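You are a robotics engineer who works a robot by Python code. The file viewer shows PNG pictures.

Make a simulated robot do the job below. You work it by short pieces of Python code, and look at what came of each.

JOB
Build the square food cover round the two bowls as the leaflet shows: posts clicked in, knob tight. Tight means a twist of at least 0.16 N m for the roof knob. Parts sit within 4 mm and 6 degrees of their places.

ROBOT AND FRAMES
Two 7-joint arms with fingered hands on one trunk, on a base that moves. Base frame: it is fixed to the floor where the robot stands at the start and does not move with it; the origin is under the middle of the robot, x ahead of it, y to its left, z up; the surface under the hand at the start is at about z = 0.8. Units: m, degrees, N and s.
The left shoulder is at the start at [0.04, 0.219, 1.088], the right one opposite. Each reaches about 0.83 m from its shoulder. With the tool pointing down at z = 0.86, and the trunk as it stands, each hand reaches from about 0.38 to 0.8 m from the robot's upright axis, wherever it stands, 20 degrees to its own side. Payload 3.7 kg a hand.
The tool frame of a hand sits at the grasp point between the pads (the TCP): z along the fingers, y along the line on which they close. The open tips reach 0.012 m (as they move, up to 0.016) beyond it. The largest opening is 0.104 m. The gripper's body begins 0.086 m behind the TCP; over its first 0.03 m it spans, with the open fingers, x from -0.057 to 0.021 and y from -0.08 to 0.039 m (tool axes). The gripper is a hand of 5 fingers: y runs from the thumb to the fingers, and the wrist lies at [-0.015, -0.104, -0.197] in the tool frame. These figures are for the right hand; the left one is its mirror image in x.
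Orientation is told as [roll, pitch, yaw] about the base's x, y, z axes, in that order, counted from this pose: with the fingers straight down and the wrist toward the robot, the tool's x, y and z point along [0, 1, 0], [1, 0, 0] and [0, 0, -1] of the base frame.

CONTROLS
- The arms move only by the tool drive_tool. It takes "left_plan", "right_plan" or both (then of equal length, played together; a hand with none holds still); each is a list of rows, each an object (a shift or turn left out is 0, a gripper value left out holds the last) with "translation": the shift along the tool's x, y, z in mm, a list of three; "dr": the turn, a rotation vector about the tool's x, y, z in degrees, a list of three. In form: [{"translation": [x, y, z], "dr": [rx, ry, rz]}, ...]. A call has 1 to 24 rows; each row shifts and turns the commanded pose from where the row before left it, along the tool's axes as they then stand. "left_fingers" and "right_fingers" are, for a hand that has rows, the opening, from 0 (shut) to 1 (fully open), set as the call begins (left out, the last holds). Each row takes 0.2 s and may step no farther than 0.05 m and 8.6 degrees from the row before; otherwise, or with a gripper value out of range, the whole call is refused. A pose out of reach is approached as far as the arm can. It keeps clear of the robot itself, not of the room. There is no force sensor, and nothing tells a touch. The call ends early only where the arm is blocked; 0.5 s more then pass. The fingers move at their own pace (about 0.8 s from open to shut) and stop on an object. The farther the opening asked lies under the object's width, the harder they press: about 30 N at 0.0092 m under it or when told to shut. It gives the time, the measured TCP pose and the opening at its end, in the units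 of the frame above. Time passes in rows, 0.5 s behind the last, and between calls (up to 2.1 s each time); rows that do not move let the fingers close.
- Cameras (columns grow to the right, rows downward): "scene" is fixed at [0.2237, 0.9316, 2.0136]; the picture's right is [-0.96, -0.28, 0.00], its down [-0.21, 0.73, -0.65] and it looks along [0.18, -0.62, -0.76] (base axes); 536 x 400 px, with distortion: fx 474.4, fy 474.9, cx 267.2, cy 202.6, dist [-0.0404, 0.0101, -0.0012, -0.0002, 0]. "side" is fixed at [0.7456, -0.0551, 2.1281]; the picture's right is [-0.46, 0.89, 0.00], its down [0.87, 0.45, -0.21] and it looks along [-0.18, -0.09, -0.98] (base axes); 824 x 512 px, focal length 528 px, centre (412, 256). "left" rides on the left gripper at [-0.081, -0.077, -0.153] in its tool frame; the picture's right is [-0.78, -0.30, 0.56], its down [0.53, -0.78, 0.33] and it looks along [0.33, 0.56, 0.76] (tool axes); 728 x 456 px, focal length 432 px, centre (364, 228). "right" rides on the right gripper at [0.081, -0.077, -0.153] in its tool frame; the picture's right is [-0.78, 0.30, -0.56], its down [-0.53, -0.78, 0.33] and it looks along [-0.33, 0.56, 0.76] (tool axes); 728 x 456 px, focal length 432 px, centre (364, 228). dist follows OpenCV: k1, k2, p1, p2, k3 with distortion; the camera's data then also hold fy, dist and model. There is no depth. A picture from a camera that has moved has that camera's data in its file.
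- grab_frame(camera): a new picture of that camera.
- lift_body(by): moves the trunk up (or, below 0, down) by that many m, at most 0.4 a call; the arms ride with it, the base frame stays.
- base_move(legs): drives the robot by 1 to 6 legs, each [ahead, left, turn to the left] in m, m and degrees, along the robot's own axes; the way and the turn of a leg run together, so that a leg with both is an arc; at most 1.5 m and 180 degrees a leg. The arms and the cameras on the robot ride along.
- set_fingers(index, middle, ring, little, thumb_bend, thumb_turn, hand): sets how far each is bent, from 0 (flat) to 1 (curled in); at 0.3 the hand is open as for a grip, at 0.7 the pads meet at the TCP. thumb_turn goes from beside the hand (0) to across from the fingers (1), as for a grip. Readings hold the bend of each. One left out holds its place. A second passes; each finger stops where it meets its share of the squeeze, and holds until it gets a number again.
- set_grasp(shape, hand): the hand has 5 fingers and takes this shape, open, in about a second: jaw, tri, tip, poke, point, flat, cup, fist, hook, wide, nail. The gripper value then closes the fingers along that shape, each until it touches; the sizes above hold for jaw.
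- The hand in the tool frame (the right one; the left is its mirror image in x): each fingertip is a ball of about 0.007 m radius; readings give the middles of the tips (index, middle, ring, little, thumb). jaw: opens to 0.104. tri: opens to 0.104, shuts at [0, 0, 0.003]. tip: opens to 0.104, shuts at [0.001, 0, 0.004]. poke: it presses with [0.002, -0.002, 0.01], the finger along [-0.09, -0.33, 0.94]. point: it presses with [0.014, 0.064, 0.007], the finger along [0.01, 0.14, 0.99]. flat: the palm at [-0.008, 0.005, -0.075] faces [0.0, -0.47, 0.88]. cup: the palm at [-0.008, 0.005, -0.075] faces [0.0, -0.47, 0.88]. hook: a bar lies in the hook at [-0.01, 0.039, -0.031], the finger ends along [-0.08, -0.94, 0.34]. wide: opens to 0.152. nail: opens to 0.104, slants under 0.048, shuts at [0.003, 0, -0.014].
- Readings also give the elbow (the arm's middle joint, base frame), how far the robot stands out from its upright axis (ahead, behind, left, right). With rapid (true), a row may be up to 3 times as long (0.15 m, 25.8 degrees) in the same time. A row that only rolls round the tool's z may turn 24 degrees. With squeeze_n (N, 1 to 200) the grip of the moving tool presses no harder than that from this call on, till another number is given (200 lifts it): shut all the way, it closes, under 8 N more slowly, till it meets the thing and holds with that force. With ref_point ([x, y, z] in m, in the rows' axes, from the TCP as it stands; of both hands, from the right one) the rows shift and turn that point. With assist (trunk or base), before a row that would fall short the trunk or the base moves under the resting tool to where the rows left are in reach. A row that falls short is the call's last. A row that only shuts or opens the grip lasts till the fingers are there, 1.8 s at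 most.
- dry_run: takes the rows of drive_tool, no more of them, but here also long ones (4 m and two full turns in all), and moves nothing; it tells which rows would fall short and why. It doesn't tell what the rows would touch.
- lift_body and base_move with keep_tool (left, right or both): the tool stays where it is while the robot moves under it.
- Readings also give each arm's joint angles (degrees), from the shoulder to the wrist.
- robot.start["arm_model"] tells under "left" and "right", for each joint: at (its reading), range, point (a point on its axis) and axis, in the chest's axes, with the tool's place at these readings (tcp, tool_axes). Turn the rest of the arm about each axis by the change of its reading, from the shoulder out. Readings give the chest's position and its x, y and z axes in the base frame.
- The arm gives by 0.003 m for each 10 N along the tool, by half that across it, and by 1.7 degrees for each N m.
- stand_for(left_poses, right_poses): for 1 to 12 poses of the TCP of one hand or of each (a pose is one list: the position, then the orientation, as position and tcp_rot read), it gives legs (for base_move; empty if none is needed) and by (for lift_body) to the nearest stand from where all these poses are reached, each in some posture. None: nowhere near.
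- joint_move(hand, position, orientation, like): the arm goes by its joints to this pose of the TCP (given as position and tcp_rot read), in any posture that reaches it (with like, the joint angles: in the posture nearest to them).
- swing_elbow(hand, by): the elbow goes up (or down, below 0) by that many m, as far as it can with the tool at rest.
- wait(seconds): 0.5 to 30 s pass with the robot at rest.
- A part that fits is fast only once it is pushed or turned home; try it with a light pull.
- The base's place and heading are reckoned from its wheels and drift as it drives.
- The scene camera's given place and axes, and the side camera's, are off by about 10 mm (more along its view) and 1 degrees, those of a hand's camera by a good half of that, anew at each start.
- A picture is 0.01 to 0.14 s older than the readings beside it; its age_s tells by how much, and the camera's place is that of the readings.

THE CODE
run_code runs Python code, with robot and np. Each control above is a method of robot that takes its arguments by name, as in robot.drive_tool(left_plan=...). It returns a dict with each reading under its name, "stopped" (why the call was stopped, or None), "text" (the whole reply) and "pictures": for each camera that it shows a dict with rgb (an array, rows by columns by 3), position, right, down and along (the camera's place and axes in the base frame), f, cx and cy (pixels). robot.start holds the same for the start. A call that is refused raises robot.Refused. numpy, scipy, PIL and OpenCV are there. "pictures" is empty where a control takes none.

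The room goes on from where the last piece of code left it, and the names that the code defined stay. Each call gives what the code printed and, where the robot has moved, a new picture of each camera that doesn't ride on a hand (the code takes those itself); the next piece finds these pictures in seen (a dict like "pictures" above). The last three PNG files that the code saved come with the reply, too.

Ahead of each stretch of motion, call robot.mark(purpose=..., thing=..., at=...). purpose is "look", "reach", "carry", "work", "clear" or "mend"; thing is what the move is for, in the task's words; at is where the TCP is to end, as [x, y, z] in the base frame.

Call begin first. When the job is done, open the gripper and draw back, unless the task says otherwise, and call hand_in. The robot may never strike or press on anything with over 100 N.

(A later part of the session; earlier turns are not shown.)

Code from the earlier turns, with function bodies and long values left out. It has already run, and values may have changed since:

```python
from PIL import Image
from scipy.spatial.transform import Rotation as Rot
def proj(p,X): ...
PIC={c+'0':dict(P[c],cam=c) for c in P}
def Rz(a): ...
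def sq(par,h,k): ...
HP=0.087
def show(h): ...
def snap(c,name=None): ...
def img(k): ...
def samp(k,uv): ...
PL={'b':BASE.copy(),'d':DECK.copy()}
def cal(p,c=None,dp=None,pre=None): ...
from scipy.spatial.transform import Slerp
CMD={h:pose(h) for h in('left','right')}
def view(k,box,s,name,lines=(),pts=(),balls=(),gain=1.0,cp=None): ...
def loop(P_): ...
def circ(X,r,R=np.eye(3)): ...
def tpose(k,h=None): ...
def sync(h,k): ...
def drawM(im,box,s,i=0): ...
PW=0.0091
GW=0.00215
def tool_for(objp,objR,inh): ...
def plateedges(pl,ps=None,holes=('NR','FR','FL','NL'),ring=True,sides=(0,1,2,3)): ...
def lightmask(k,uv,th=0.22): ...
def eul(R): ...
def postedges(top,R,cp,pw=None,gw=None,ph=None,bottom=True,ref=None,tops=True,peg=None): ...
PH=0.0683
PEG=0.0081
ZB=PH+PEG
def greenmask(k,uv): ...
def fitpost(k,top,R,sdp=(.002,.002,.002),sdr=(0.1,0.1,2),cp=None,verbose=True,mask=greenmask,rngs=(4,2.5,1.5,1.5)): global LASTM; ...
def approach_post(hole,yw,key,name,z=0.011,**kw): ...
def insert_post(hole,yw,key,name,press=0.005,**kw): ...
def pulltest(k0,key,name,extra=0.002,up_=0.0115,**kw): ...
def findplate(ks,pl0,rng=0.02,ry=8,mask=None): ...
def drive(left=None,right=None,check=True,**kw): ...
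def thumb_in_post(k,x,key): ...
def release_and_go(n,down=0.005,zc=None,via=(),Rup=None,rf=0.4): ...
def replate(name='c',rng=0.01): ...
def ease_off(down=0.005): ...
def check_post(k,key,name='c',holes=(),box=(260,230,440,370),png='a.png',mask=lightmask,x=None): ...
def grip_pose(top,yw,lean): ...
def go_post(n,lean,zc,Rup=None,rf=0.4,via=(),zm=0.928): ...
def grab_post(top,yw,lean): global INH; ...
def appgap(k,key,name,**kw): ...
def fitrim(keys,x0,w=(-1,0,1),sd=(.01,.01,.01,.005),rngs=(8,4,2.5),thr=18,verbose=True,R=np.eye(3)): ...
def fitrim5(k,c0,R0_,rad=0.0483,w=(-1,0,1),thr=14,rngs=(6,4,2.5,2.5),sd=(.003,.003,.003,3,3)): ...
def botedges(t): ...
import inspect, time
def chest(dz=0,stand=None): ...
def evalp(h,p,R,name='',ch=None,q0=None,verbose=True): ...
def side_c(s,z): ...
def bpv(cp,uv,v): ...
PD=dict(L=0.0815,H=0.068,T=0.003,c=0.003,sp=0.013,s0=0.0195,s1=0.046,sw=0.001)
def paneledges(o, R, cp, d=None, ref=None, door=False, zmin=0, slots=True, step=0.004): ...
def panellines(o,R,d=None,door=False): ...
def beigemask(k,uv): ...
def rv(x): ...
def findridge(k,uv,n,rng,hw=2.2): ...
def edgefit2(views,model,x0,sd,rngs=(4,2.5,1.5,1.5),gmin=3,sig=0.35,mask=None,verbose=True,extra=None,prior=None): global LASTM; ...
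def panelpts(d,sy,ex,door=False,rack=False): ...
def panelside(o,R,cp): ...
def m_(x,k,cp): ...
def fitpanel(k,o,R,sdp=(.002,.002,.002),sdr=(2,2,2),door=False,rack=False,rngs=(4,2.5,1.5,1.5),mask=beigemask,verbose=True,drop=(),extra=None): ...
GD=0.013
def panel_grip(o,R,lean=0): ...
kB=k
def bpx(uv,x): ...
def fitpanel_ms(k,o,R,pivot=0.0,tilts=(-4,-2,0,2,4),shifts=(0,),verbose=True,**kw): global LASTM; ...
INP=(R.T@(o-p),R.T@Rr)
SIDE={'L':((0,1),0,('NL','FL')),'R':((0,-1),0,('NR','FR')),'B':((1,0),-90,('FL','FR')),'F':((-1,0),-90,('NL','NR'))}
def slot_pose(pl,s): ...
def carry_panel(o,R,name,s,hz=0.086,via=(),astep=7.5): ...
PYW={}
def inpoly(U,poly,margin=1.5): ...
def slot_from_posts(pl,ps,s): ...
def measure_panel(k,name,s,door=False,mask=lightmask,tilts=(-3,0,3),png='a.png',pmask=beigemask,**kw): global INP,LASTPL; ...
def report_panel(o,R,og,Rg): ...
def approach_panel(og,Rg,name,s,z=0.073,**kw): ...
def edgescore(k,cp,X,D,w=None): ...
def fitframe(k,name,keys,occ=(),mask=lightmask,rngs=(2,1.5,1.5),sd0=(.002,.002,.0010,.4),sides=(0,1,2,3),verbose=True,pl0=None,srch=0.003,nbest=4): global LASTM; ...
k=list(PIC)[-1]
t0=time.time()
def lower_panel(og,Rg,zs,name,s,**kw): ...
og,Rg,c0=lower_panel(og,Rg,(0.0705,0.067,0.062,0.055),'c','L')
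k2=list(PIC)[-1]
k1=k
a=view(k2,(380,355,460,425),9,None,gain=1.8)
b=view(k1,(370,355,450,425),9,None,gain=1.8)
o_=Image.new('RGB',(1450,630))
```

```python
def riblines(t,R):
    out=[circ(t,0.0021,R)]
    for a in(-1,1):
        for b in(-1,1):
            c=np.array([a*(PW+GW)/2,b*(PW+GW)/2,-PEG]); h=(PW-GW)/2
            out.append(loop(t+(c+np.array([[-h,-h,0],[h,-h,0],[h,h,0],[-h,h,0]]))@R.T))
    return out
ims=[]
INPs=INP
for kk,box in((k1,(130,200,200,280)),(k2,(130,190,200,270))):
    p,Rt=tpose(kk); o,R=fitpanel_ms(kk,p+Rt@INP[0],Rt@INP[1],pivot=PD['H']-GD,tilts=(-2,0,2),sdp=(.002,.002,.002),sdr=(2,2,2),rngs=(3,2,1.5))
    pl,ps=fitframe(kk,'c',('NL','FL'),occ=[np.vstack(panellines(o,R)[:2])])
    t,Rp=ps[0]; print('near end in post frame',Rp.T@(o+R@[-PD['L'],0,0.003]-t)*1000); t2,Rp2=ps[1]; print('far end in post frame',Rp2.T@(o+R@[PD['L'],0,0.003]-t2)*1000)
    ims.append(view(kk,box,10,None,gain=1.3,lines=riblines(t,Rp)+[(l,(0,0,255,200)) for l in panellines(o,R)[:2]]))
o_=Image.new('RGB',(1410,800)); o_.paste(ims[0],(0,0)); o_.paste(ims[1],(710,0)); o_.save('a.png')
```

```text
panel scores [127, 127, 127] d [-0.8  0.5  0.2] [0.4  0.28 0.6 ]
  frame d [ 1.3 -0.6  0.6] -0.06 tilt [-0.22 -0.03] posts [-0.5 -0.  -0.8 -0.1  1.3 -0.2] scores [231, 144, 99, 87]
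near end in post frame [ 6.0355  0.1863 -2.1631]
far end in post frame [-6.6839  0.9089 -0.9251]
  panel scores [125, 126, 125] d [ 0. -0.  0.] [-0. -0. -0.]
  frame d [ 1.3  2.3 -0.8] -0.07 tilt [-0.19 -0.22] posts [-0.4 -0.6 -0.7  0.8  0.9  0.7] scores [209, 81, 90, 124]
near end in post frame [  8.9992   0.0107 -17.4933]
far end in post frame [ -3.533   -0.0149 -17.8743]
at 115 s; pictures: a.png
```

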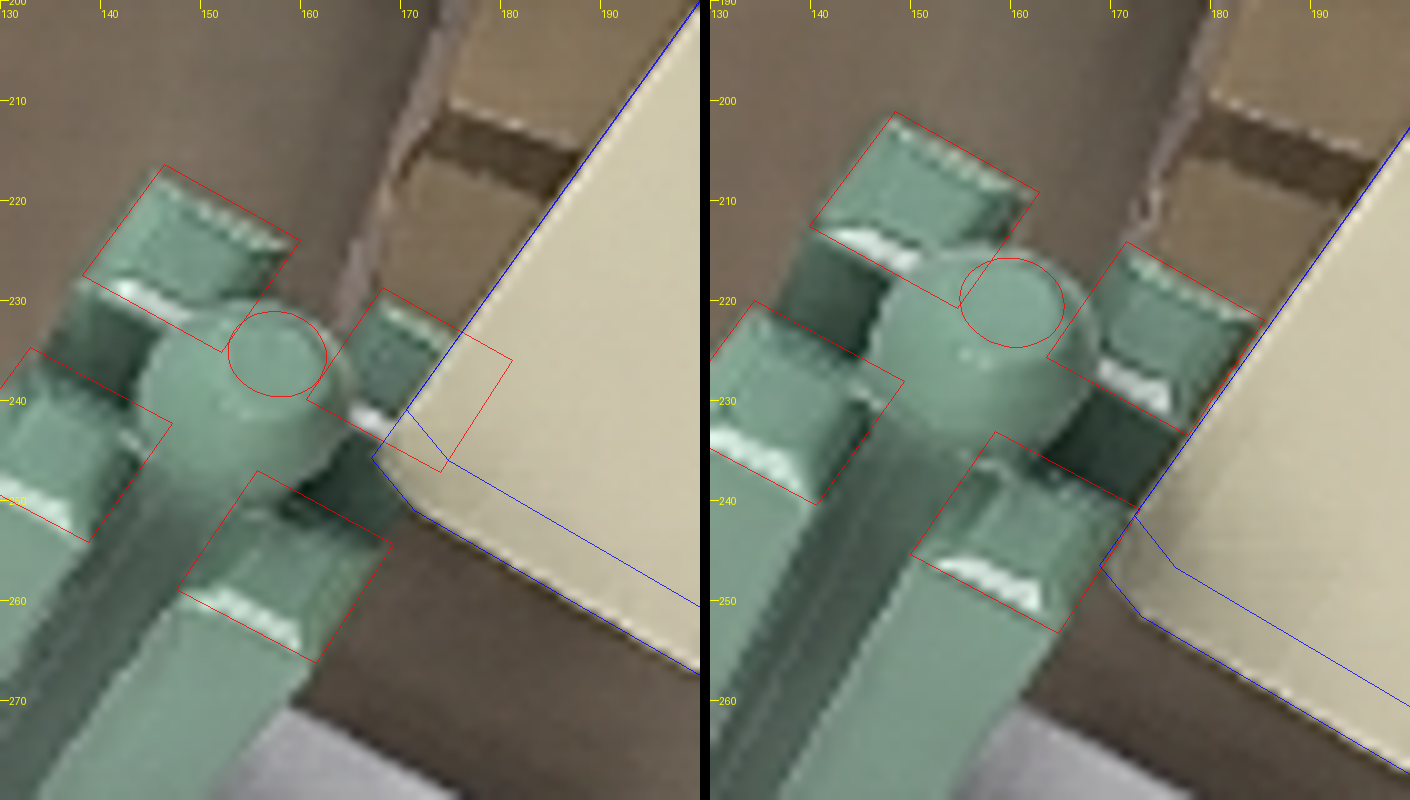

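```python
INP=INPs
def pose_in_slot(og,Rg,dx,dyn,dyf,z):
    a=np.degrees((dyf-dyn)/(2*PD['L'])); return tool_for(og+Rg@[dx,(dyn+dyf)/2,z],Rg@Rz(a),INP)
drive(right=[pose_in_slot(og,Rg,*a) for a in ((0.002,-0.0005,0,0.055),(0.001,-0.001,0,0.053),(0,-0.0006,0,0.050),(-0.0005,-0.0003,0,0.047))]); c0=CMD['right']
k=snap('right'); print('  lag',((tpose(k)[0]-c0[0])*1000).round(1)); og,Rg=measure_panel(k,'c','L',pl0=LASTPL)
view(k,(130,180,210,270),10,'b.png',gain=1.3)
```

```text
right 4 rows; meas-cmd mm [-0.6 -0.1 -0.3] deg [-0.28  0.13 -0.05] gap 0.0002 elbow [ 0.422 -0.279  1.12 ]
  lag [-1.2  0.1 -1.5]
  panel scores [116, 116, 115] d [ 0. -0.  0.] [-0.01 -0.05 -0.02]
  frame d [-0.5 -0.7  0.1] 0.23 tilt [-0.15  0.  ] posts [-0.9  0.1 -2.8  0.   0.4 -0.3] scores [143, 96, 76, 79]
  corners in slot frame [[-1.4, -0.3, 45.2], [-1.4, -1.5, 45.6]] rot [-0.28 -0.15 -0.41]
  groove span 160.1
at 116 s; pictures: scene, side, a.png, b.png
```

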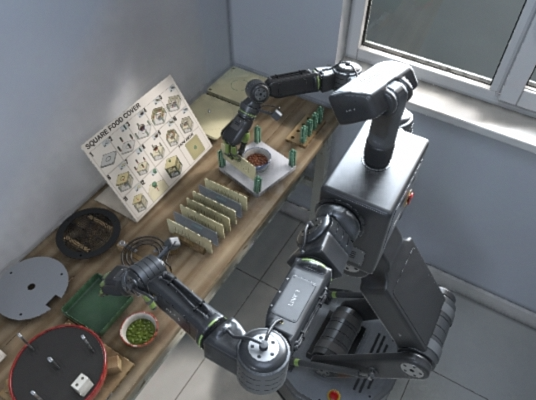

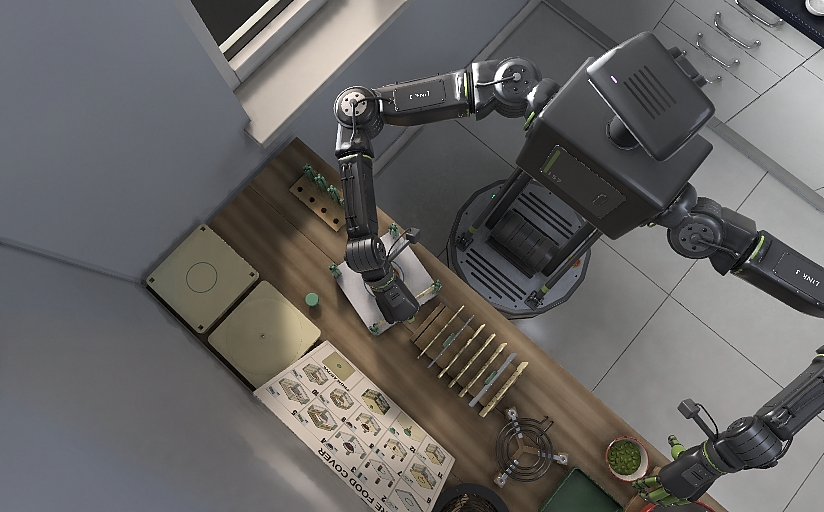

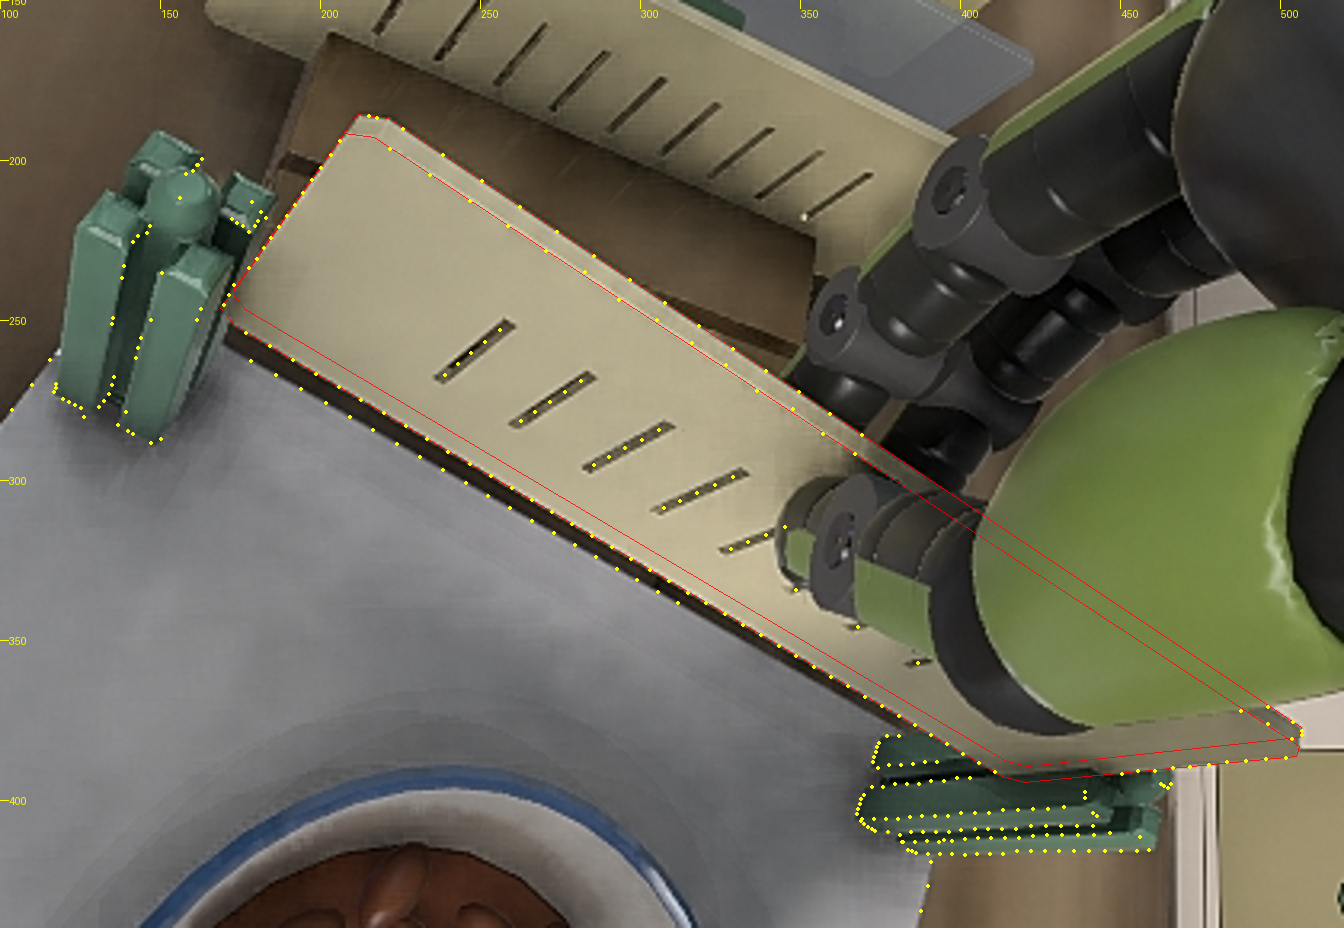

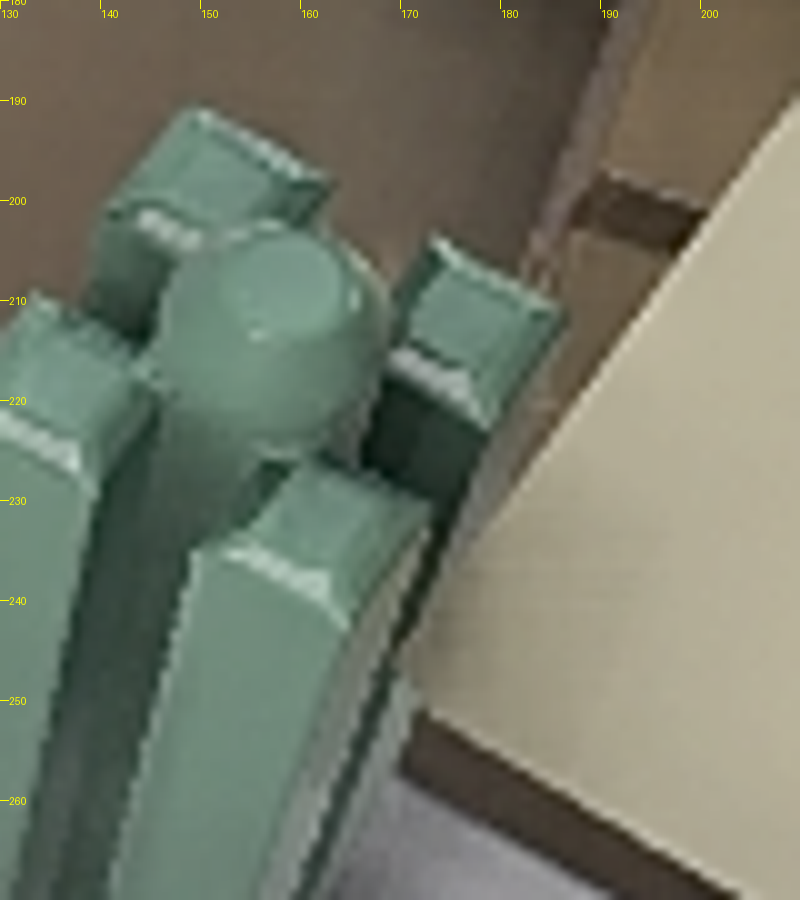

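```python
k3=k
robot.mark(purpose='mend',thing='panel',at=list(tool_for(og+[0,0,0.088],Rg,INP)[0]))
p,R=CMD['right']; ex=Rg[:,0]
drive(right=[(p+0.0025*ex+[0,0,0.002],R),(p+0.003*ex+[0,0,0.010],R),(p+0.003*ex+[0,0,0.026],R),(p+0.002*ex+[0,0,0.040],R),(p+0.002*ex+[0,0,0.045],R)])
k=snap('right'); og,Rg=measure_panel(k,'c','L',pl0=LASTPL)
view(k,(100,200,200,310),9,'b.png',gain=1.3)
```

```text
right 5 rows; meas-cmd mm [2.  0.4 2.4] deg [-0.05 -0.01 -0.02] gap 0.0002 elbow [ 0.421 -0.278  1.145]
  panel scores [114, 120, 103] d [-1.8 -0.4  0.2] [-0.34  1.19  1.59]
  frame d [-0.5  0.  -1.3] -0.21 tilt [-0.1   0.07] posts [-0.5 -0.2 -3.1 -0.1  0.4  0.3] scores [251, 150, 122, 88]
  corners in slot frame [[-0.5, -2.5, 94.6], [-0.5, 0.8, 91.4]] rot [-0.6   1.14  1.14]
  groove span 160.5
at 118 s; pictures: scene, side, a.png, b.png
```

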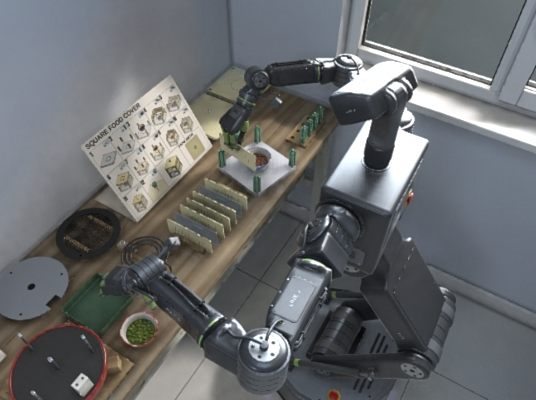

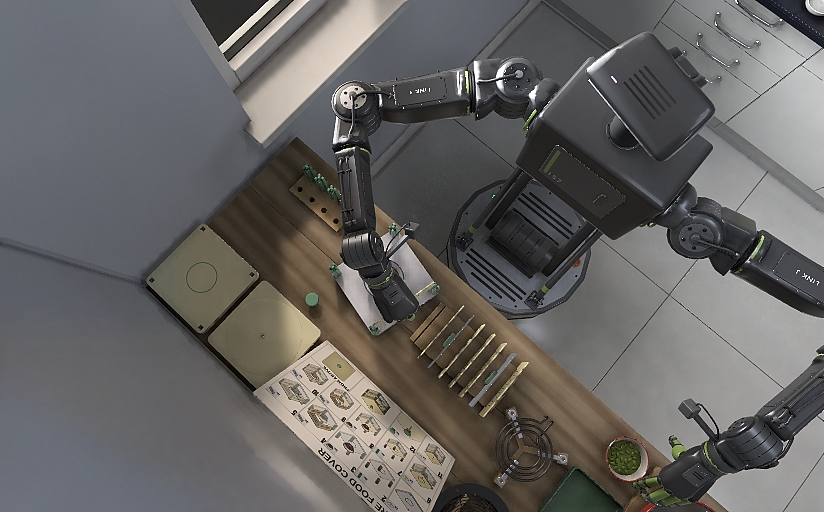

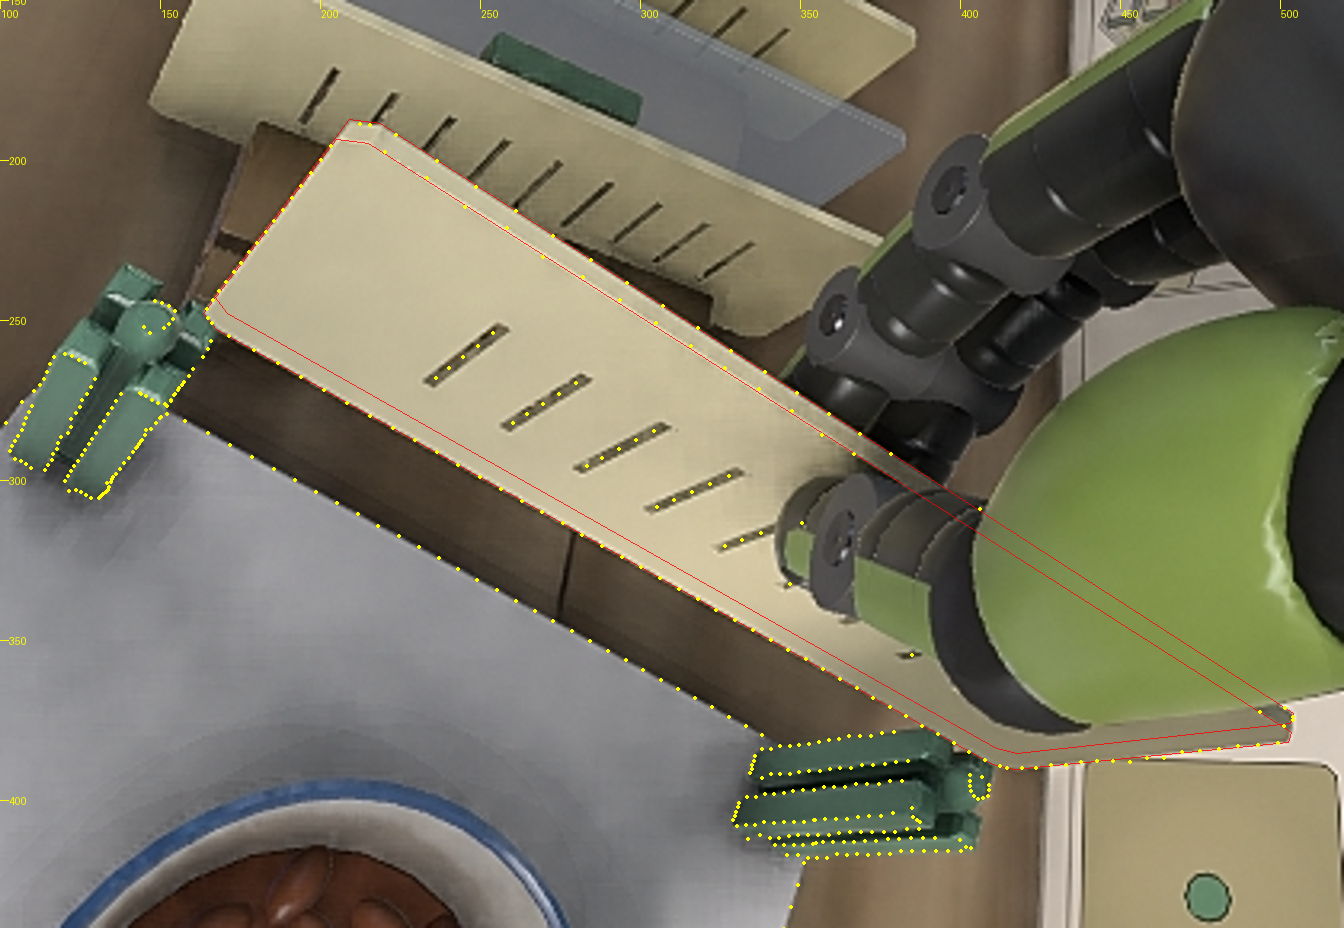

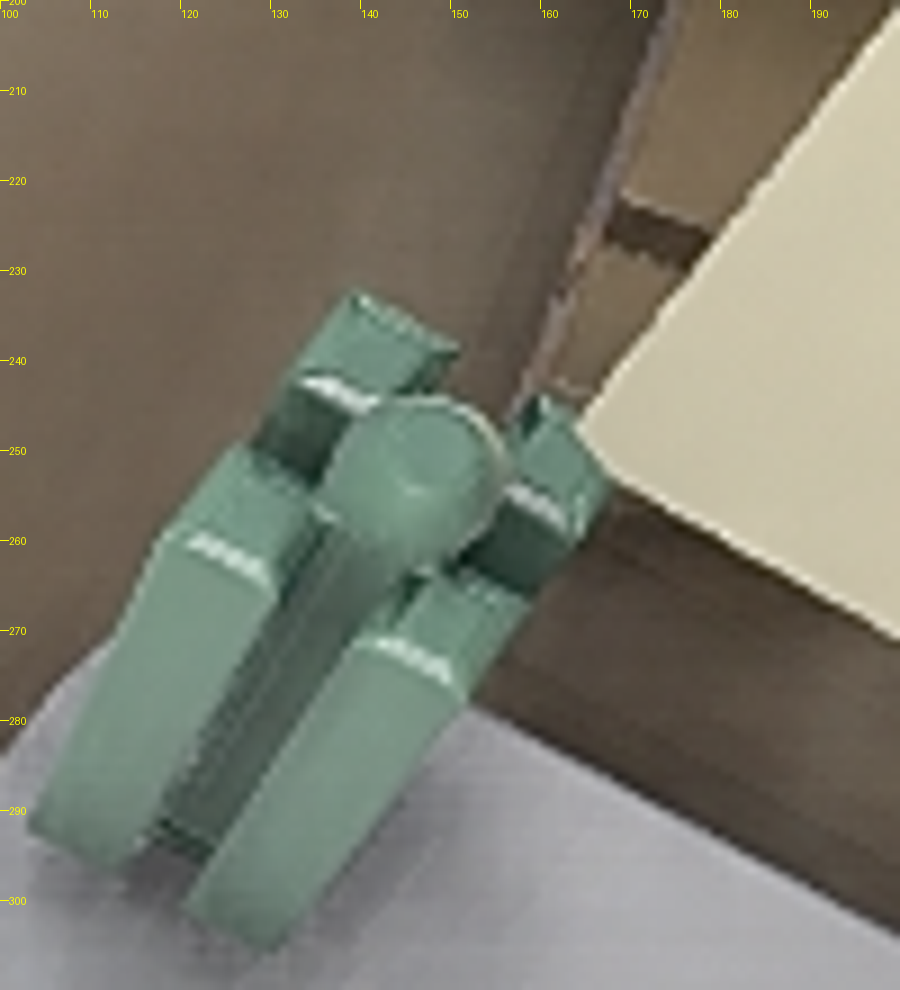

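```python
PYW[('c','NL')]=0
src=inspect.getsource(fitframe).replace('[.4,.4,1.5]*len(keys)','[.6,.6,2.0]*len(keys)'); exec(src)
def measure_panel(k,name,s,door=False,mask=lightmask,tilts=(-3,0,3),png='a.png',pmask=beigemask,**kw):
    global INP,LASTPL,SPAN,CUR
    p,Rt=tpose(k)
    o,R=fitpanel_ms(k,p+Rt@INP[0],Rt@INP[1],pivot=PD['H']-GD,tilts=tilts,sdp=(.002,.002,.002),sdr=(2,2,2),rngs=(4,2.5,1.5,1.5),door=door,mask=pmask); INP=(Rt.T@(o-p),Rt.T@R)
    box=(100,150,520,440); im=view(k,box,3.2,None,lines=panellines(o,R)[:2]); drawM(im,box,3.2)
    pl,ps=fitframe(k,name,SIDE[s][2],occ=[] if door else [np.vstack(panellines(o,R)[:2])],mask=mask,**kw); drawM(im,box,3.2)
    if png: im.save(png)
    og,Rg,gl=slot_from_posts(pl,ps,s); SPAN=gl/2+0.007; CUR=[]
    for s_ in(-1,1):
        c=Rg.T@(o+R@[s_*PD['L'],0,0]-og); CUR.append(np.array([SPAN-s_*c[0],c[1],c[2]])*1000)
    print('  corners (radial,lateral,z): neg',CUR[0].round(1),'pos',CUR[1].round(1),'rot',eul(Rg.T@R),'span',round(2000*SPAN,1))
    CMD['right']=(p,Rt); LASTPL=pl
    return og,Rg
def corner_pose(og,Rg,end,radial,zn,zp,yn=0,yp=0):
    L=PD['L']; ph=np.arcsin((zn-zp)/(2*L)); R=Rg@Rz(np.degrees((yp-yn)/(2*L)))@rv([0,np.degrees(ph),0])
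    c=og+Rg@[end*(SPAN-radial),yn if end<0 else yp,zn if end<0 else zp]
    return tool_for(c-R@[end*L,0,0],R,INP)
def step_panel(rows,name,s,**kw):
    drive(right=rows); c0=CMD['right']
    k=snap('right'); print('  lag',((tpose(k)[0]-c0[0])*1000).round(1)); return measure_panel(k,name,s,pl0=np.r_[LASTPL[:2],PL[name][2],LASTPL[3]],**kw)
og,Rg=measure_panel(k,'c','L',pl0=LASTPL)
robot.mark(purpose='carry',thing='panel',at=list(tool_for(og,Rg,INP)[0]))
og,Rg=step_panel([corner_pose(og,Rg,-1,0.0052,z,z+0.008) for z in (0.086,0.081,0.077,0.0745)],'c','L')
```

```text
panel scores [120, 120, 120] d [-0.  0.  0.] [0.   0.01 0.01]
  frame d [-0.   0.  -0.2] -0.01 tilt [-0.06 -0.  ] posts [-0.5 -0.1 -0.8 -0.2  0.6  0.4] scores [252, 154, 136, 95]
  corners (radial,lateral,z): neg [ 5.4 -2.5 94.8] pos [ 6.5  0.8 91.6] rot [-0.59  1.15  1.15] span 174.6
right 4 rows; meas-cmd mm [-0.4 -1.1 -1. ] deg [ 0.09 -0.11 -0.15] gap 0.0002 elbow [ 0.413 -0.29   1.137]
  lag [-0.4 -1.   0.3]
  panel scores [116, 116, 116] d [-0.2 -1.1  0.3] [-1.14  0.08 -0.16]
  frame d [ 0.  -1.4  0.2] 0.12 tilt [-0.09  0.01] posts [-0.5 -0.1 -0.7 -0.1  0.3 -0.1] scores [243, 119, 130, 107]
  corners (radial,lateral,z): neg [ 4.7 -0.3 72.7] pos [ 6.9 -1.4 80.6] rot [-1.   -2.78 -0.39] span 174.2
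at 119 s; pictures: scene, side, a.png
```

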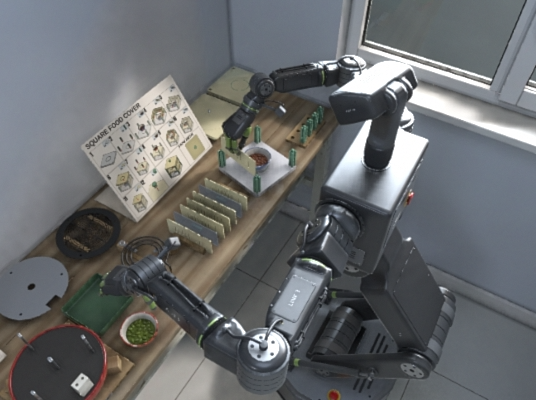

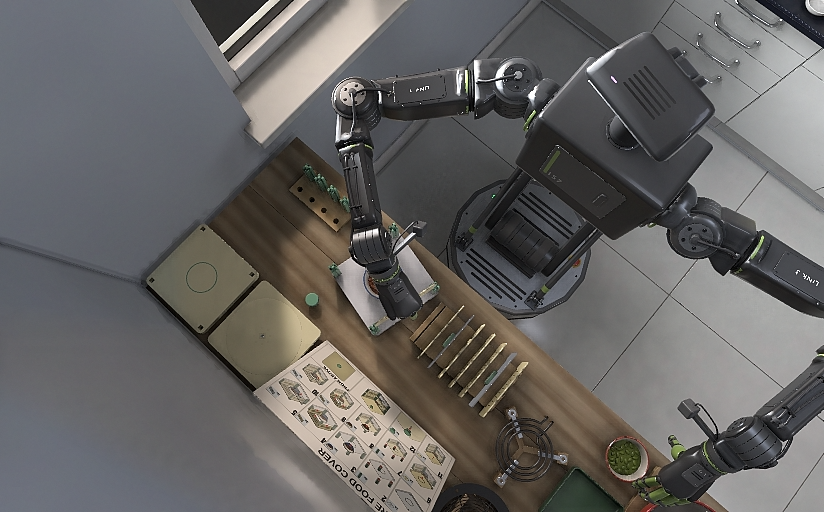

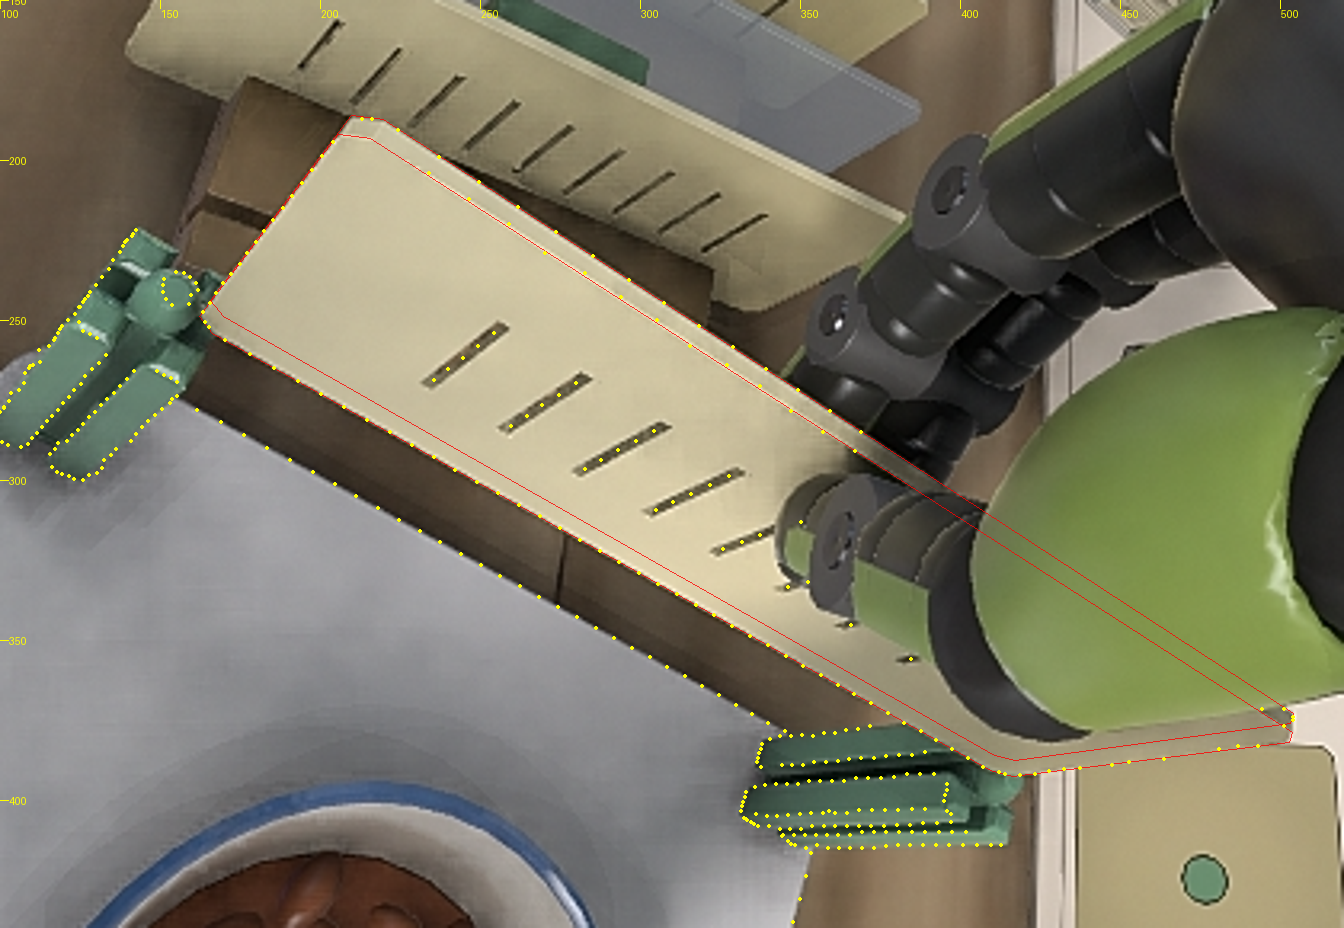

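```python
og,Rg=step_panel([corner_pose(og,Rg,-1,0.0048,zn,zn+0.009,-0.0003,yp) for zn,yp in ((0.0705,-0.001),(0.068,-0.0006),(0.0655,-0.0003),(0.0635,-0.0002))],'c','L')
k=list(PIC)[-1]; view(k,(125,200,205,290),10,'b.png',gain=1.3)
```

```text
right 4 rows; meas-cmd mm [ 0.7  0.5 -0.8] deg [ 0.09  0.16 -0.11] gap 0.0002 elbow [ 0.413 -0.292  1.13 ]
  lag [0.6 0.7 0.3]
  panel scores [119, 119, 119] d [ 0.3 -0.4 -0.2] [-0.29 -0.44 -0.33]
  frame d [0.2 0.8 0.4] -0.13 tilt [-0.16 -0.04] posts [-0.6 -0.1 -0.6 -0.2  0.5 -0.5] scores [252, 110, 101, 95]
  corners (radial,lateral,z): neg [ 5.4 -0.5 62.9] pos [ 6.6 -1.1 73.1] rot [-0.32 -3.6  -0.21] span 174.4
at 120 s; pictures: scene, side, a.png, b.png
```

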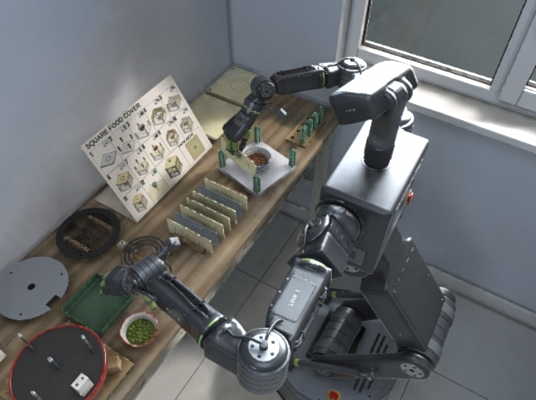

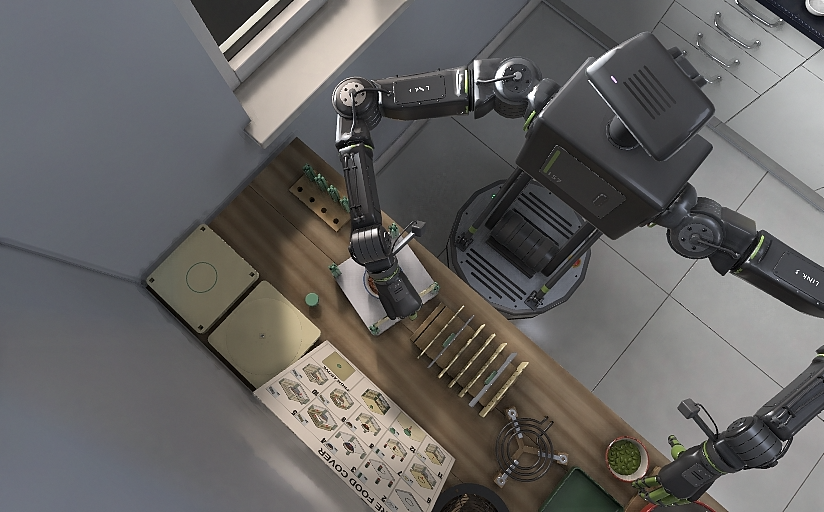

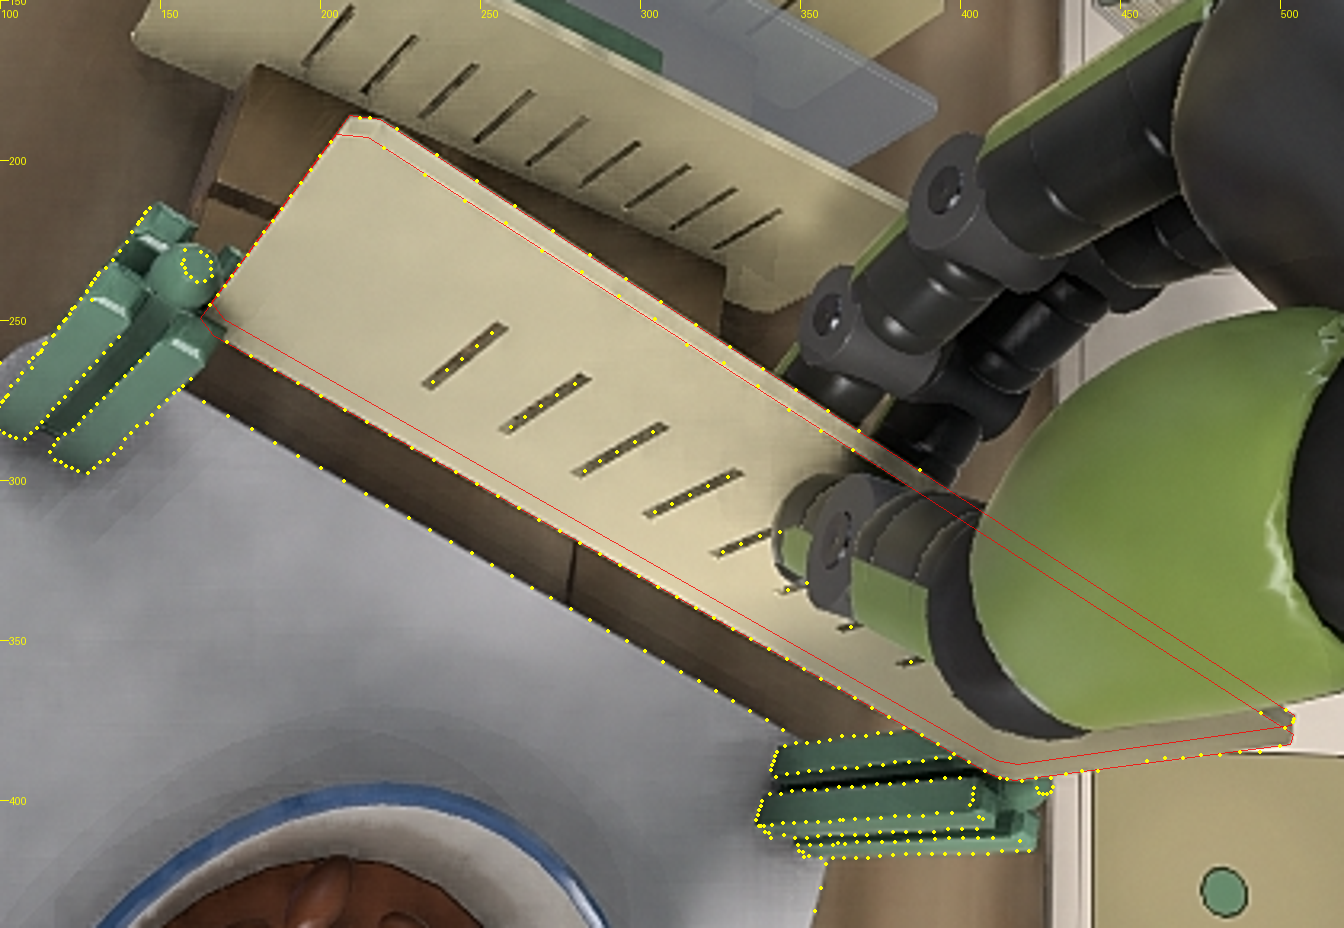

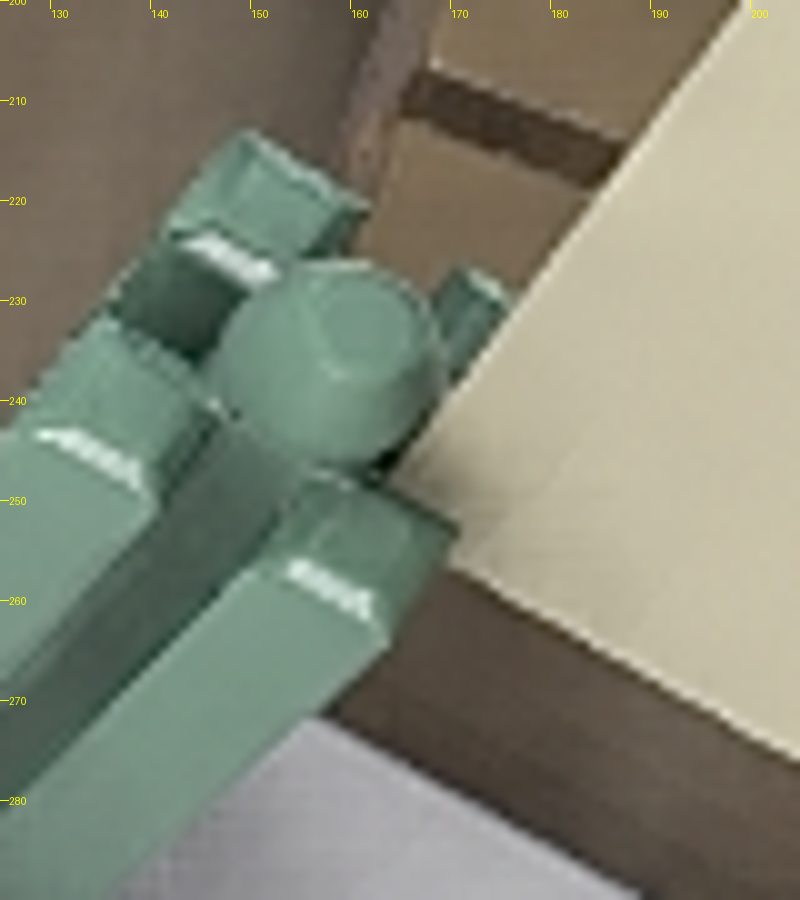

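```python
og,Rg=step_panel([corner_pose(og,Rg,1,ra,zn,zp,-0.0004,yp) for ra,zn,zp,yp in ((0.0055,0.0625,0.0728,-0.0003),(0.0049,0.0622,0.072,0),(0.0049,0.062,0.069,0),(0.005,0.0615,0.0655,0),(0.0054,0.060,0.060,0))],'c','L')
k=list(PIC)[-1]; a=view(k,(125,190,205,280),8,None,gain=1.3); b=view(k,(380,355,470,430),8,None,gain=1.8); o_=Image.new('RGB',(1370,720)); o_.paste(a,(0,0)); o_.paste(b,(650,0)); o_.save('b.png')
```

```text
right 5 rows; meas-cmd mm [ 0.5  0.2 -1.3] deg [0.09 0.14 0.05] gap 0.0002 elbow [ 0.416 -0.285  1.124]
  lag [ 0.  -0.4 -1.5]
  panel scores [120, 120, 121] d [ 0.2 -0.1  0. ] [-0.03 -0.21 -0.05]
  frame d [ 0.2  0.2 -0.9] 0.1 tilt [-0.2   0.03] posts [-0.6  0.1 -1.5 -0.1  1.8  0.2] scores [223, 126, 137, 125]
  corners (radial,lateral,z): neg [ 6.2 -0.9 59.8] pos [ 6.8 -0.7 59.7] rot [-0.07  0.05  0.07] span 175.8
at 121 s; pictures: scene, side, a.png, b.png
```

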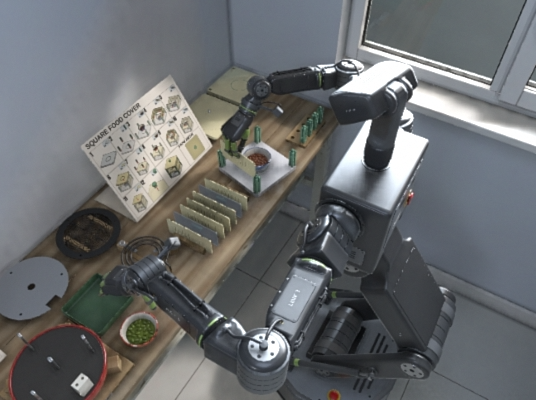

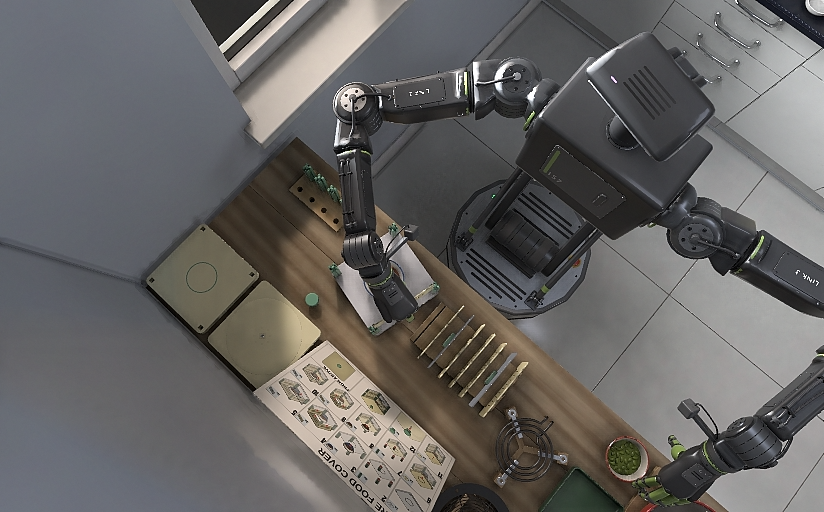

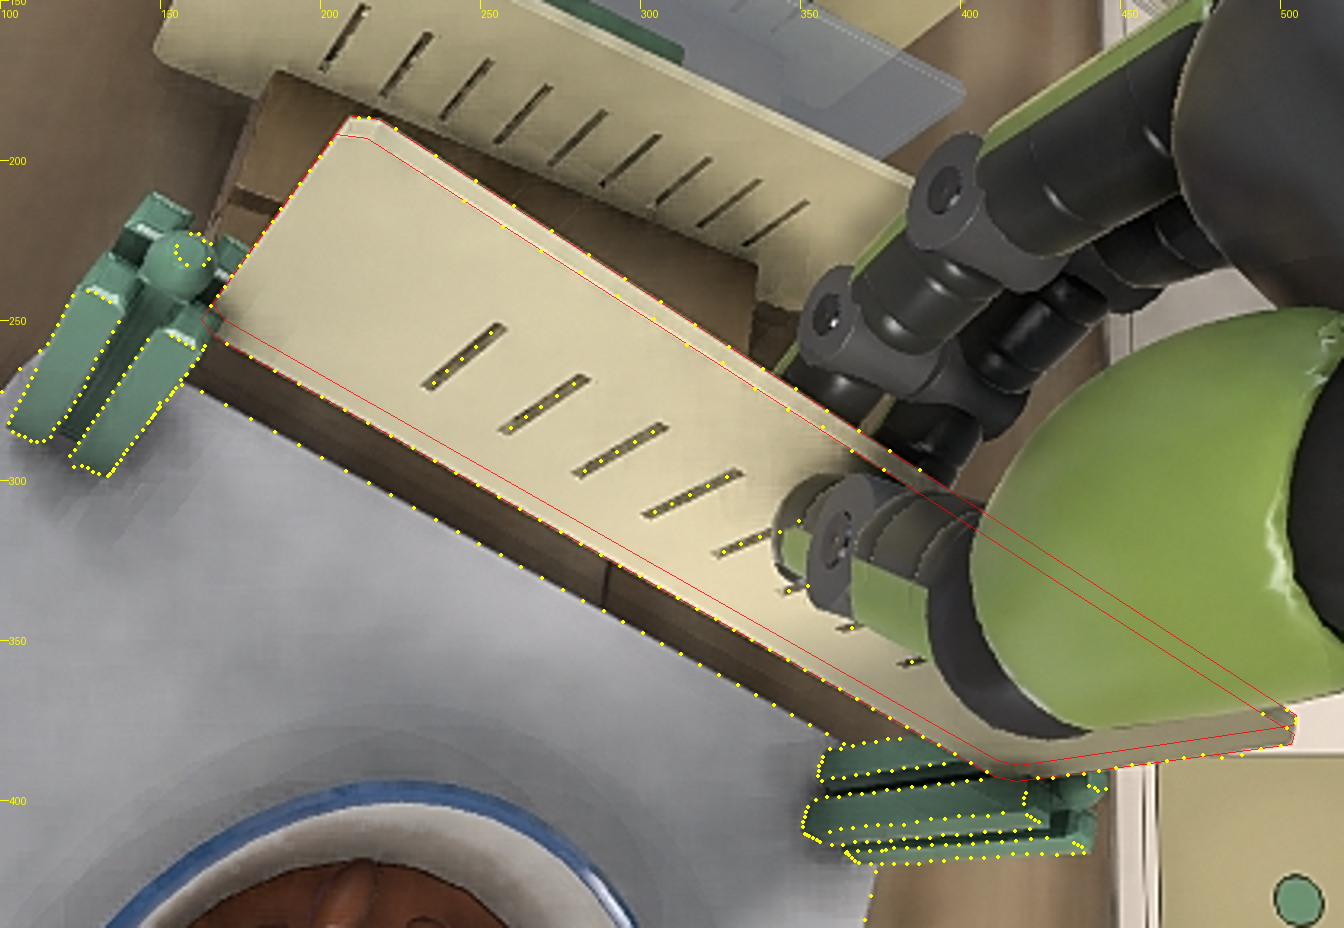

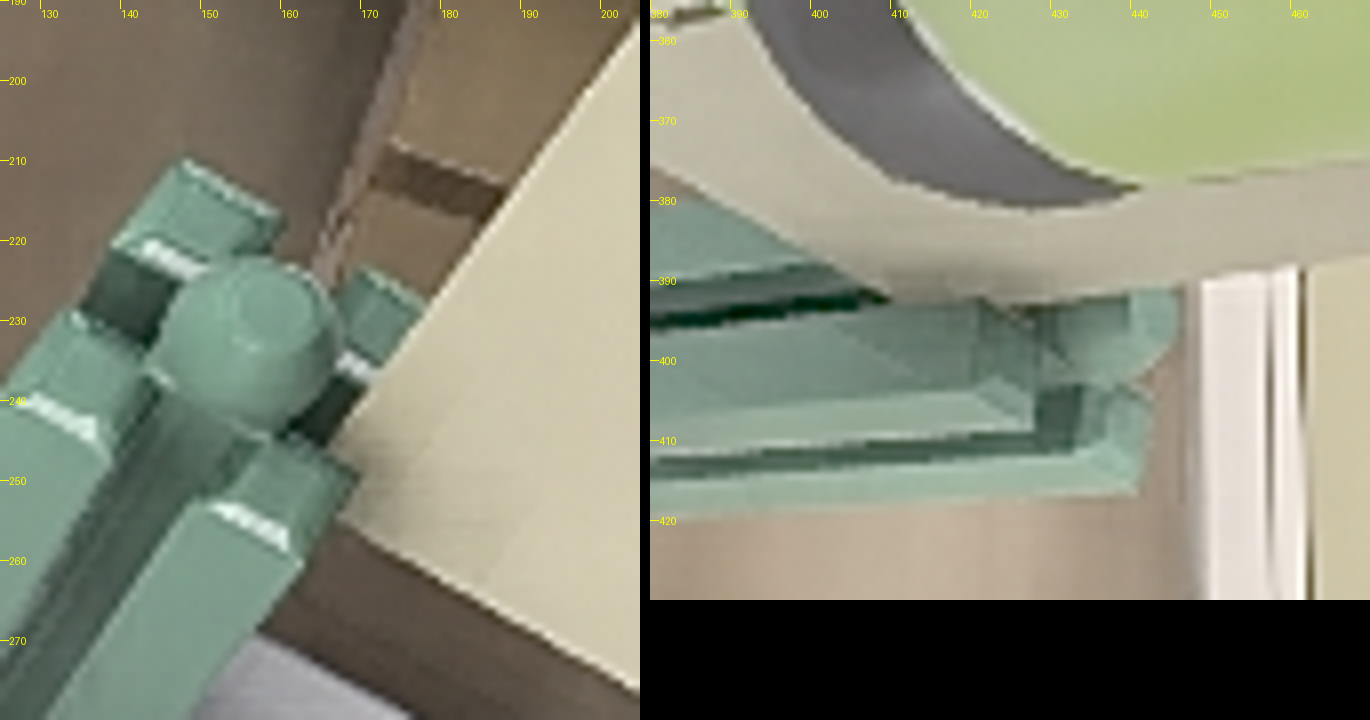

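```python
def slide_down(og,Rg,name,s,**kw):
    p,R=CMD['right']; z0=(CUR[0][2]+CUR[1][2])/2000; o=p+R@INP[0]; Rp=R@INP[1]
    Rt=Rz(eul(Rp)[2]); rows=[]
    for i,a in enumerate((0.1,0.3,0.55,0.78,0.93,1.0)):
        Ri=Slerp([0,1],Rot.from_matrix([Rp,Rt]))(min(1,(i+1)/2)).as_matrix(); rows.append(tool_for(o-[0,0,a*(z0+0.0005)],Ri,INP))
    drive(right=rows); c0=CMD['right']
    k=snap('right'); print('  lag',((tpose(k)[0]-c0[0])*1000).round(1)); r=measure_panel(k,name,s,pl0=np.r_[LASTPL[:2],PL[name][2],LASTPL[3]],**kw); return r
og,Rg=slide_down(og,Rg,'c','L'); show('right')
```

```text
right 6 rows; meas-cmd mm [-0.   1.9  3.7] deg [ 0.   -0.17  0.03] gap 0.0002 elbow [ 0.414 -0.277  1.095]
  lag [0.1 1.8 2.5]
  panel scores [83, 83, 60] d [-0.3 -1.1  0.6] [-0.92  0.02 -0.3 ]
  frame d [ 0.6  1.  -0.3] 0.04 tilt [-0.05 -0.03] posts [-0.7  0.   0.6 -0.5  1.2  0.6] scores [155, 105, 93, 89]
  corners (radial,lateral,z): neg [ 5.3 -1.4  2. ] pos [ 7.  -1.8  2.1] rot [-0.9  -0.05 -0.13] span 175.1
right t 122.9 pos [ 0.6307 -0.1251  0.88  ] uv [0.6419 0.0368 0.88  ] rpy [-0.6, -3.2, 61.7] gap 0.0002 
   q [72.7, 46.2, -82.2, 93.2, 100.8, -51.5, -38.1] elbow uv [ 0.4143 -0.277   1.0953] chest z 1.1632
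   bend [0.7, 0.7, 1.0, 1.0, 0.71, 1.0] tips [[9.3, 5.5, 4.4], [-8.8, 6.3, 3.9], [-25.2, -4.2, -65.0], [-37.1, -4.7, -70.1], [0.0, -6.0, 2.5]]
at 123 s; pictures: scene, side, a.png
```

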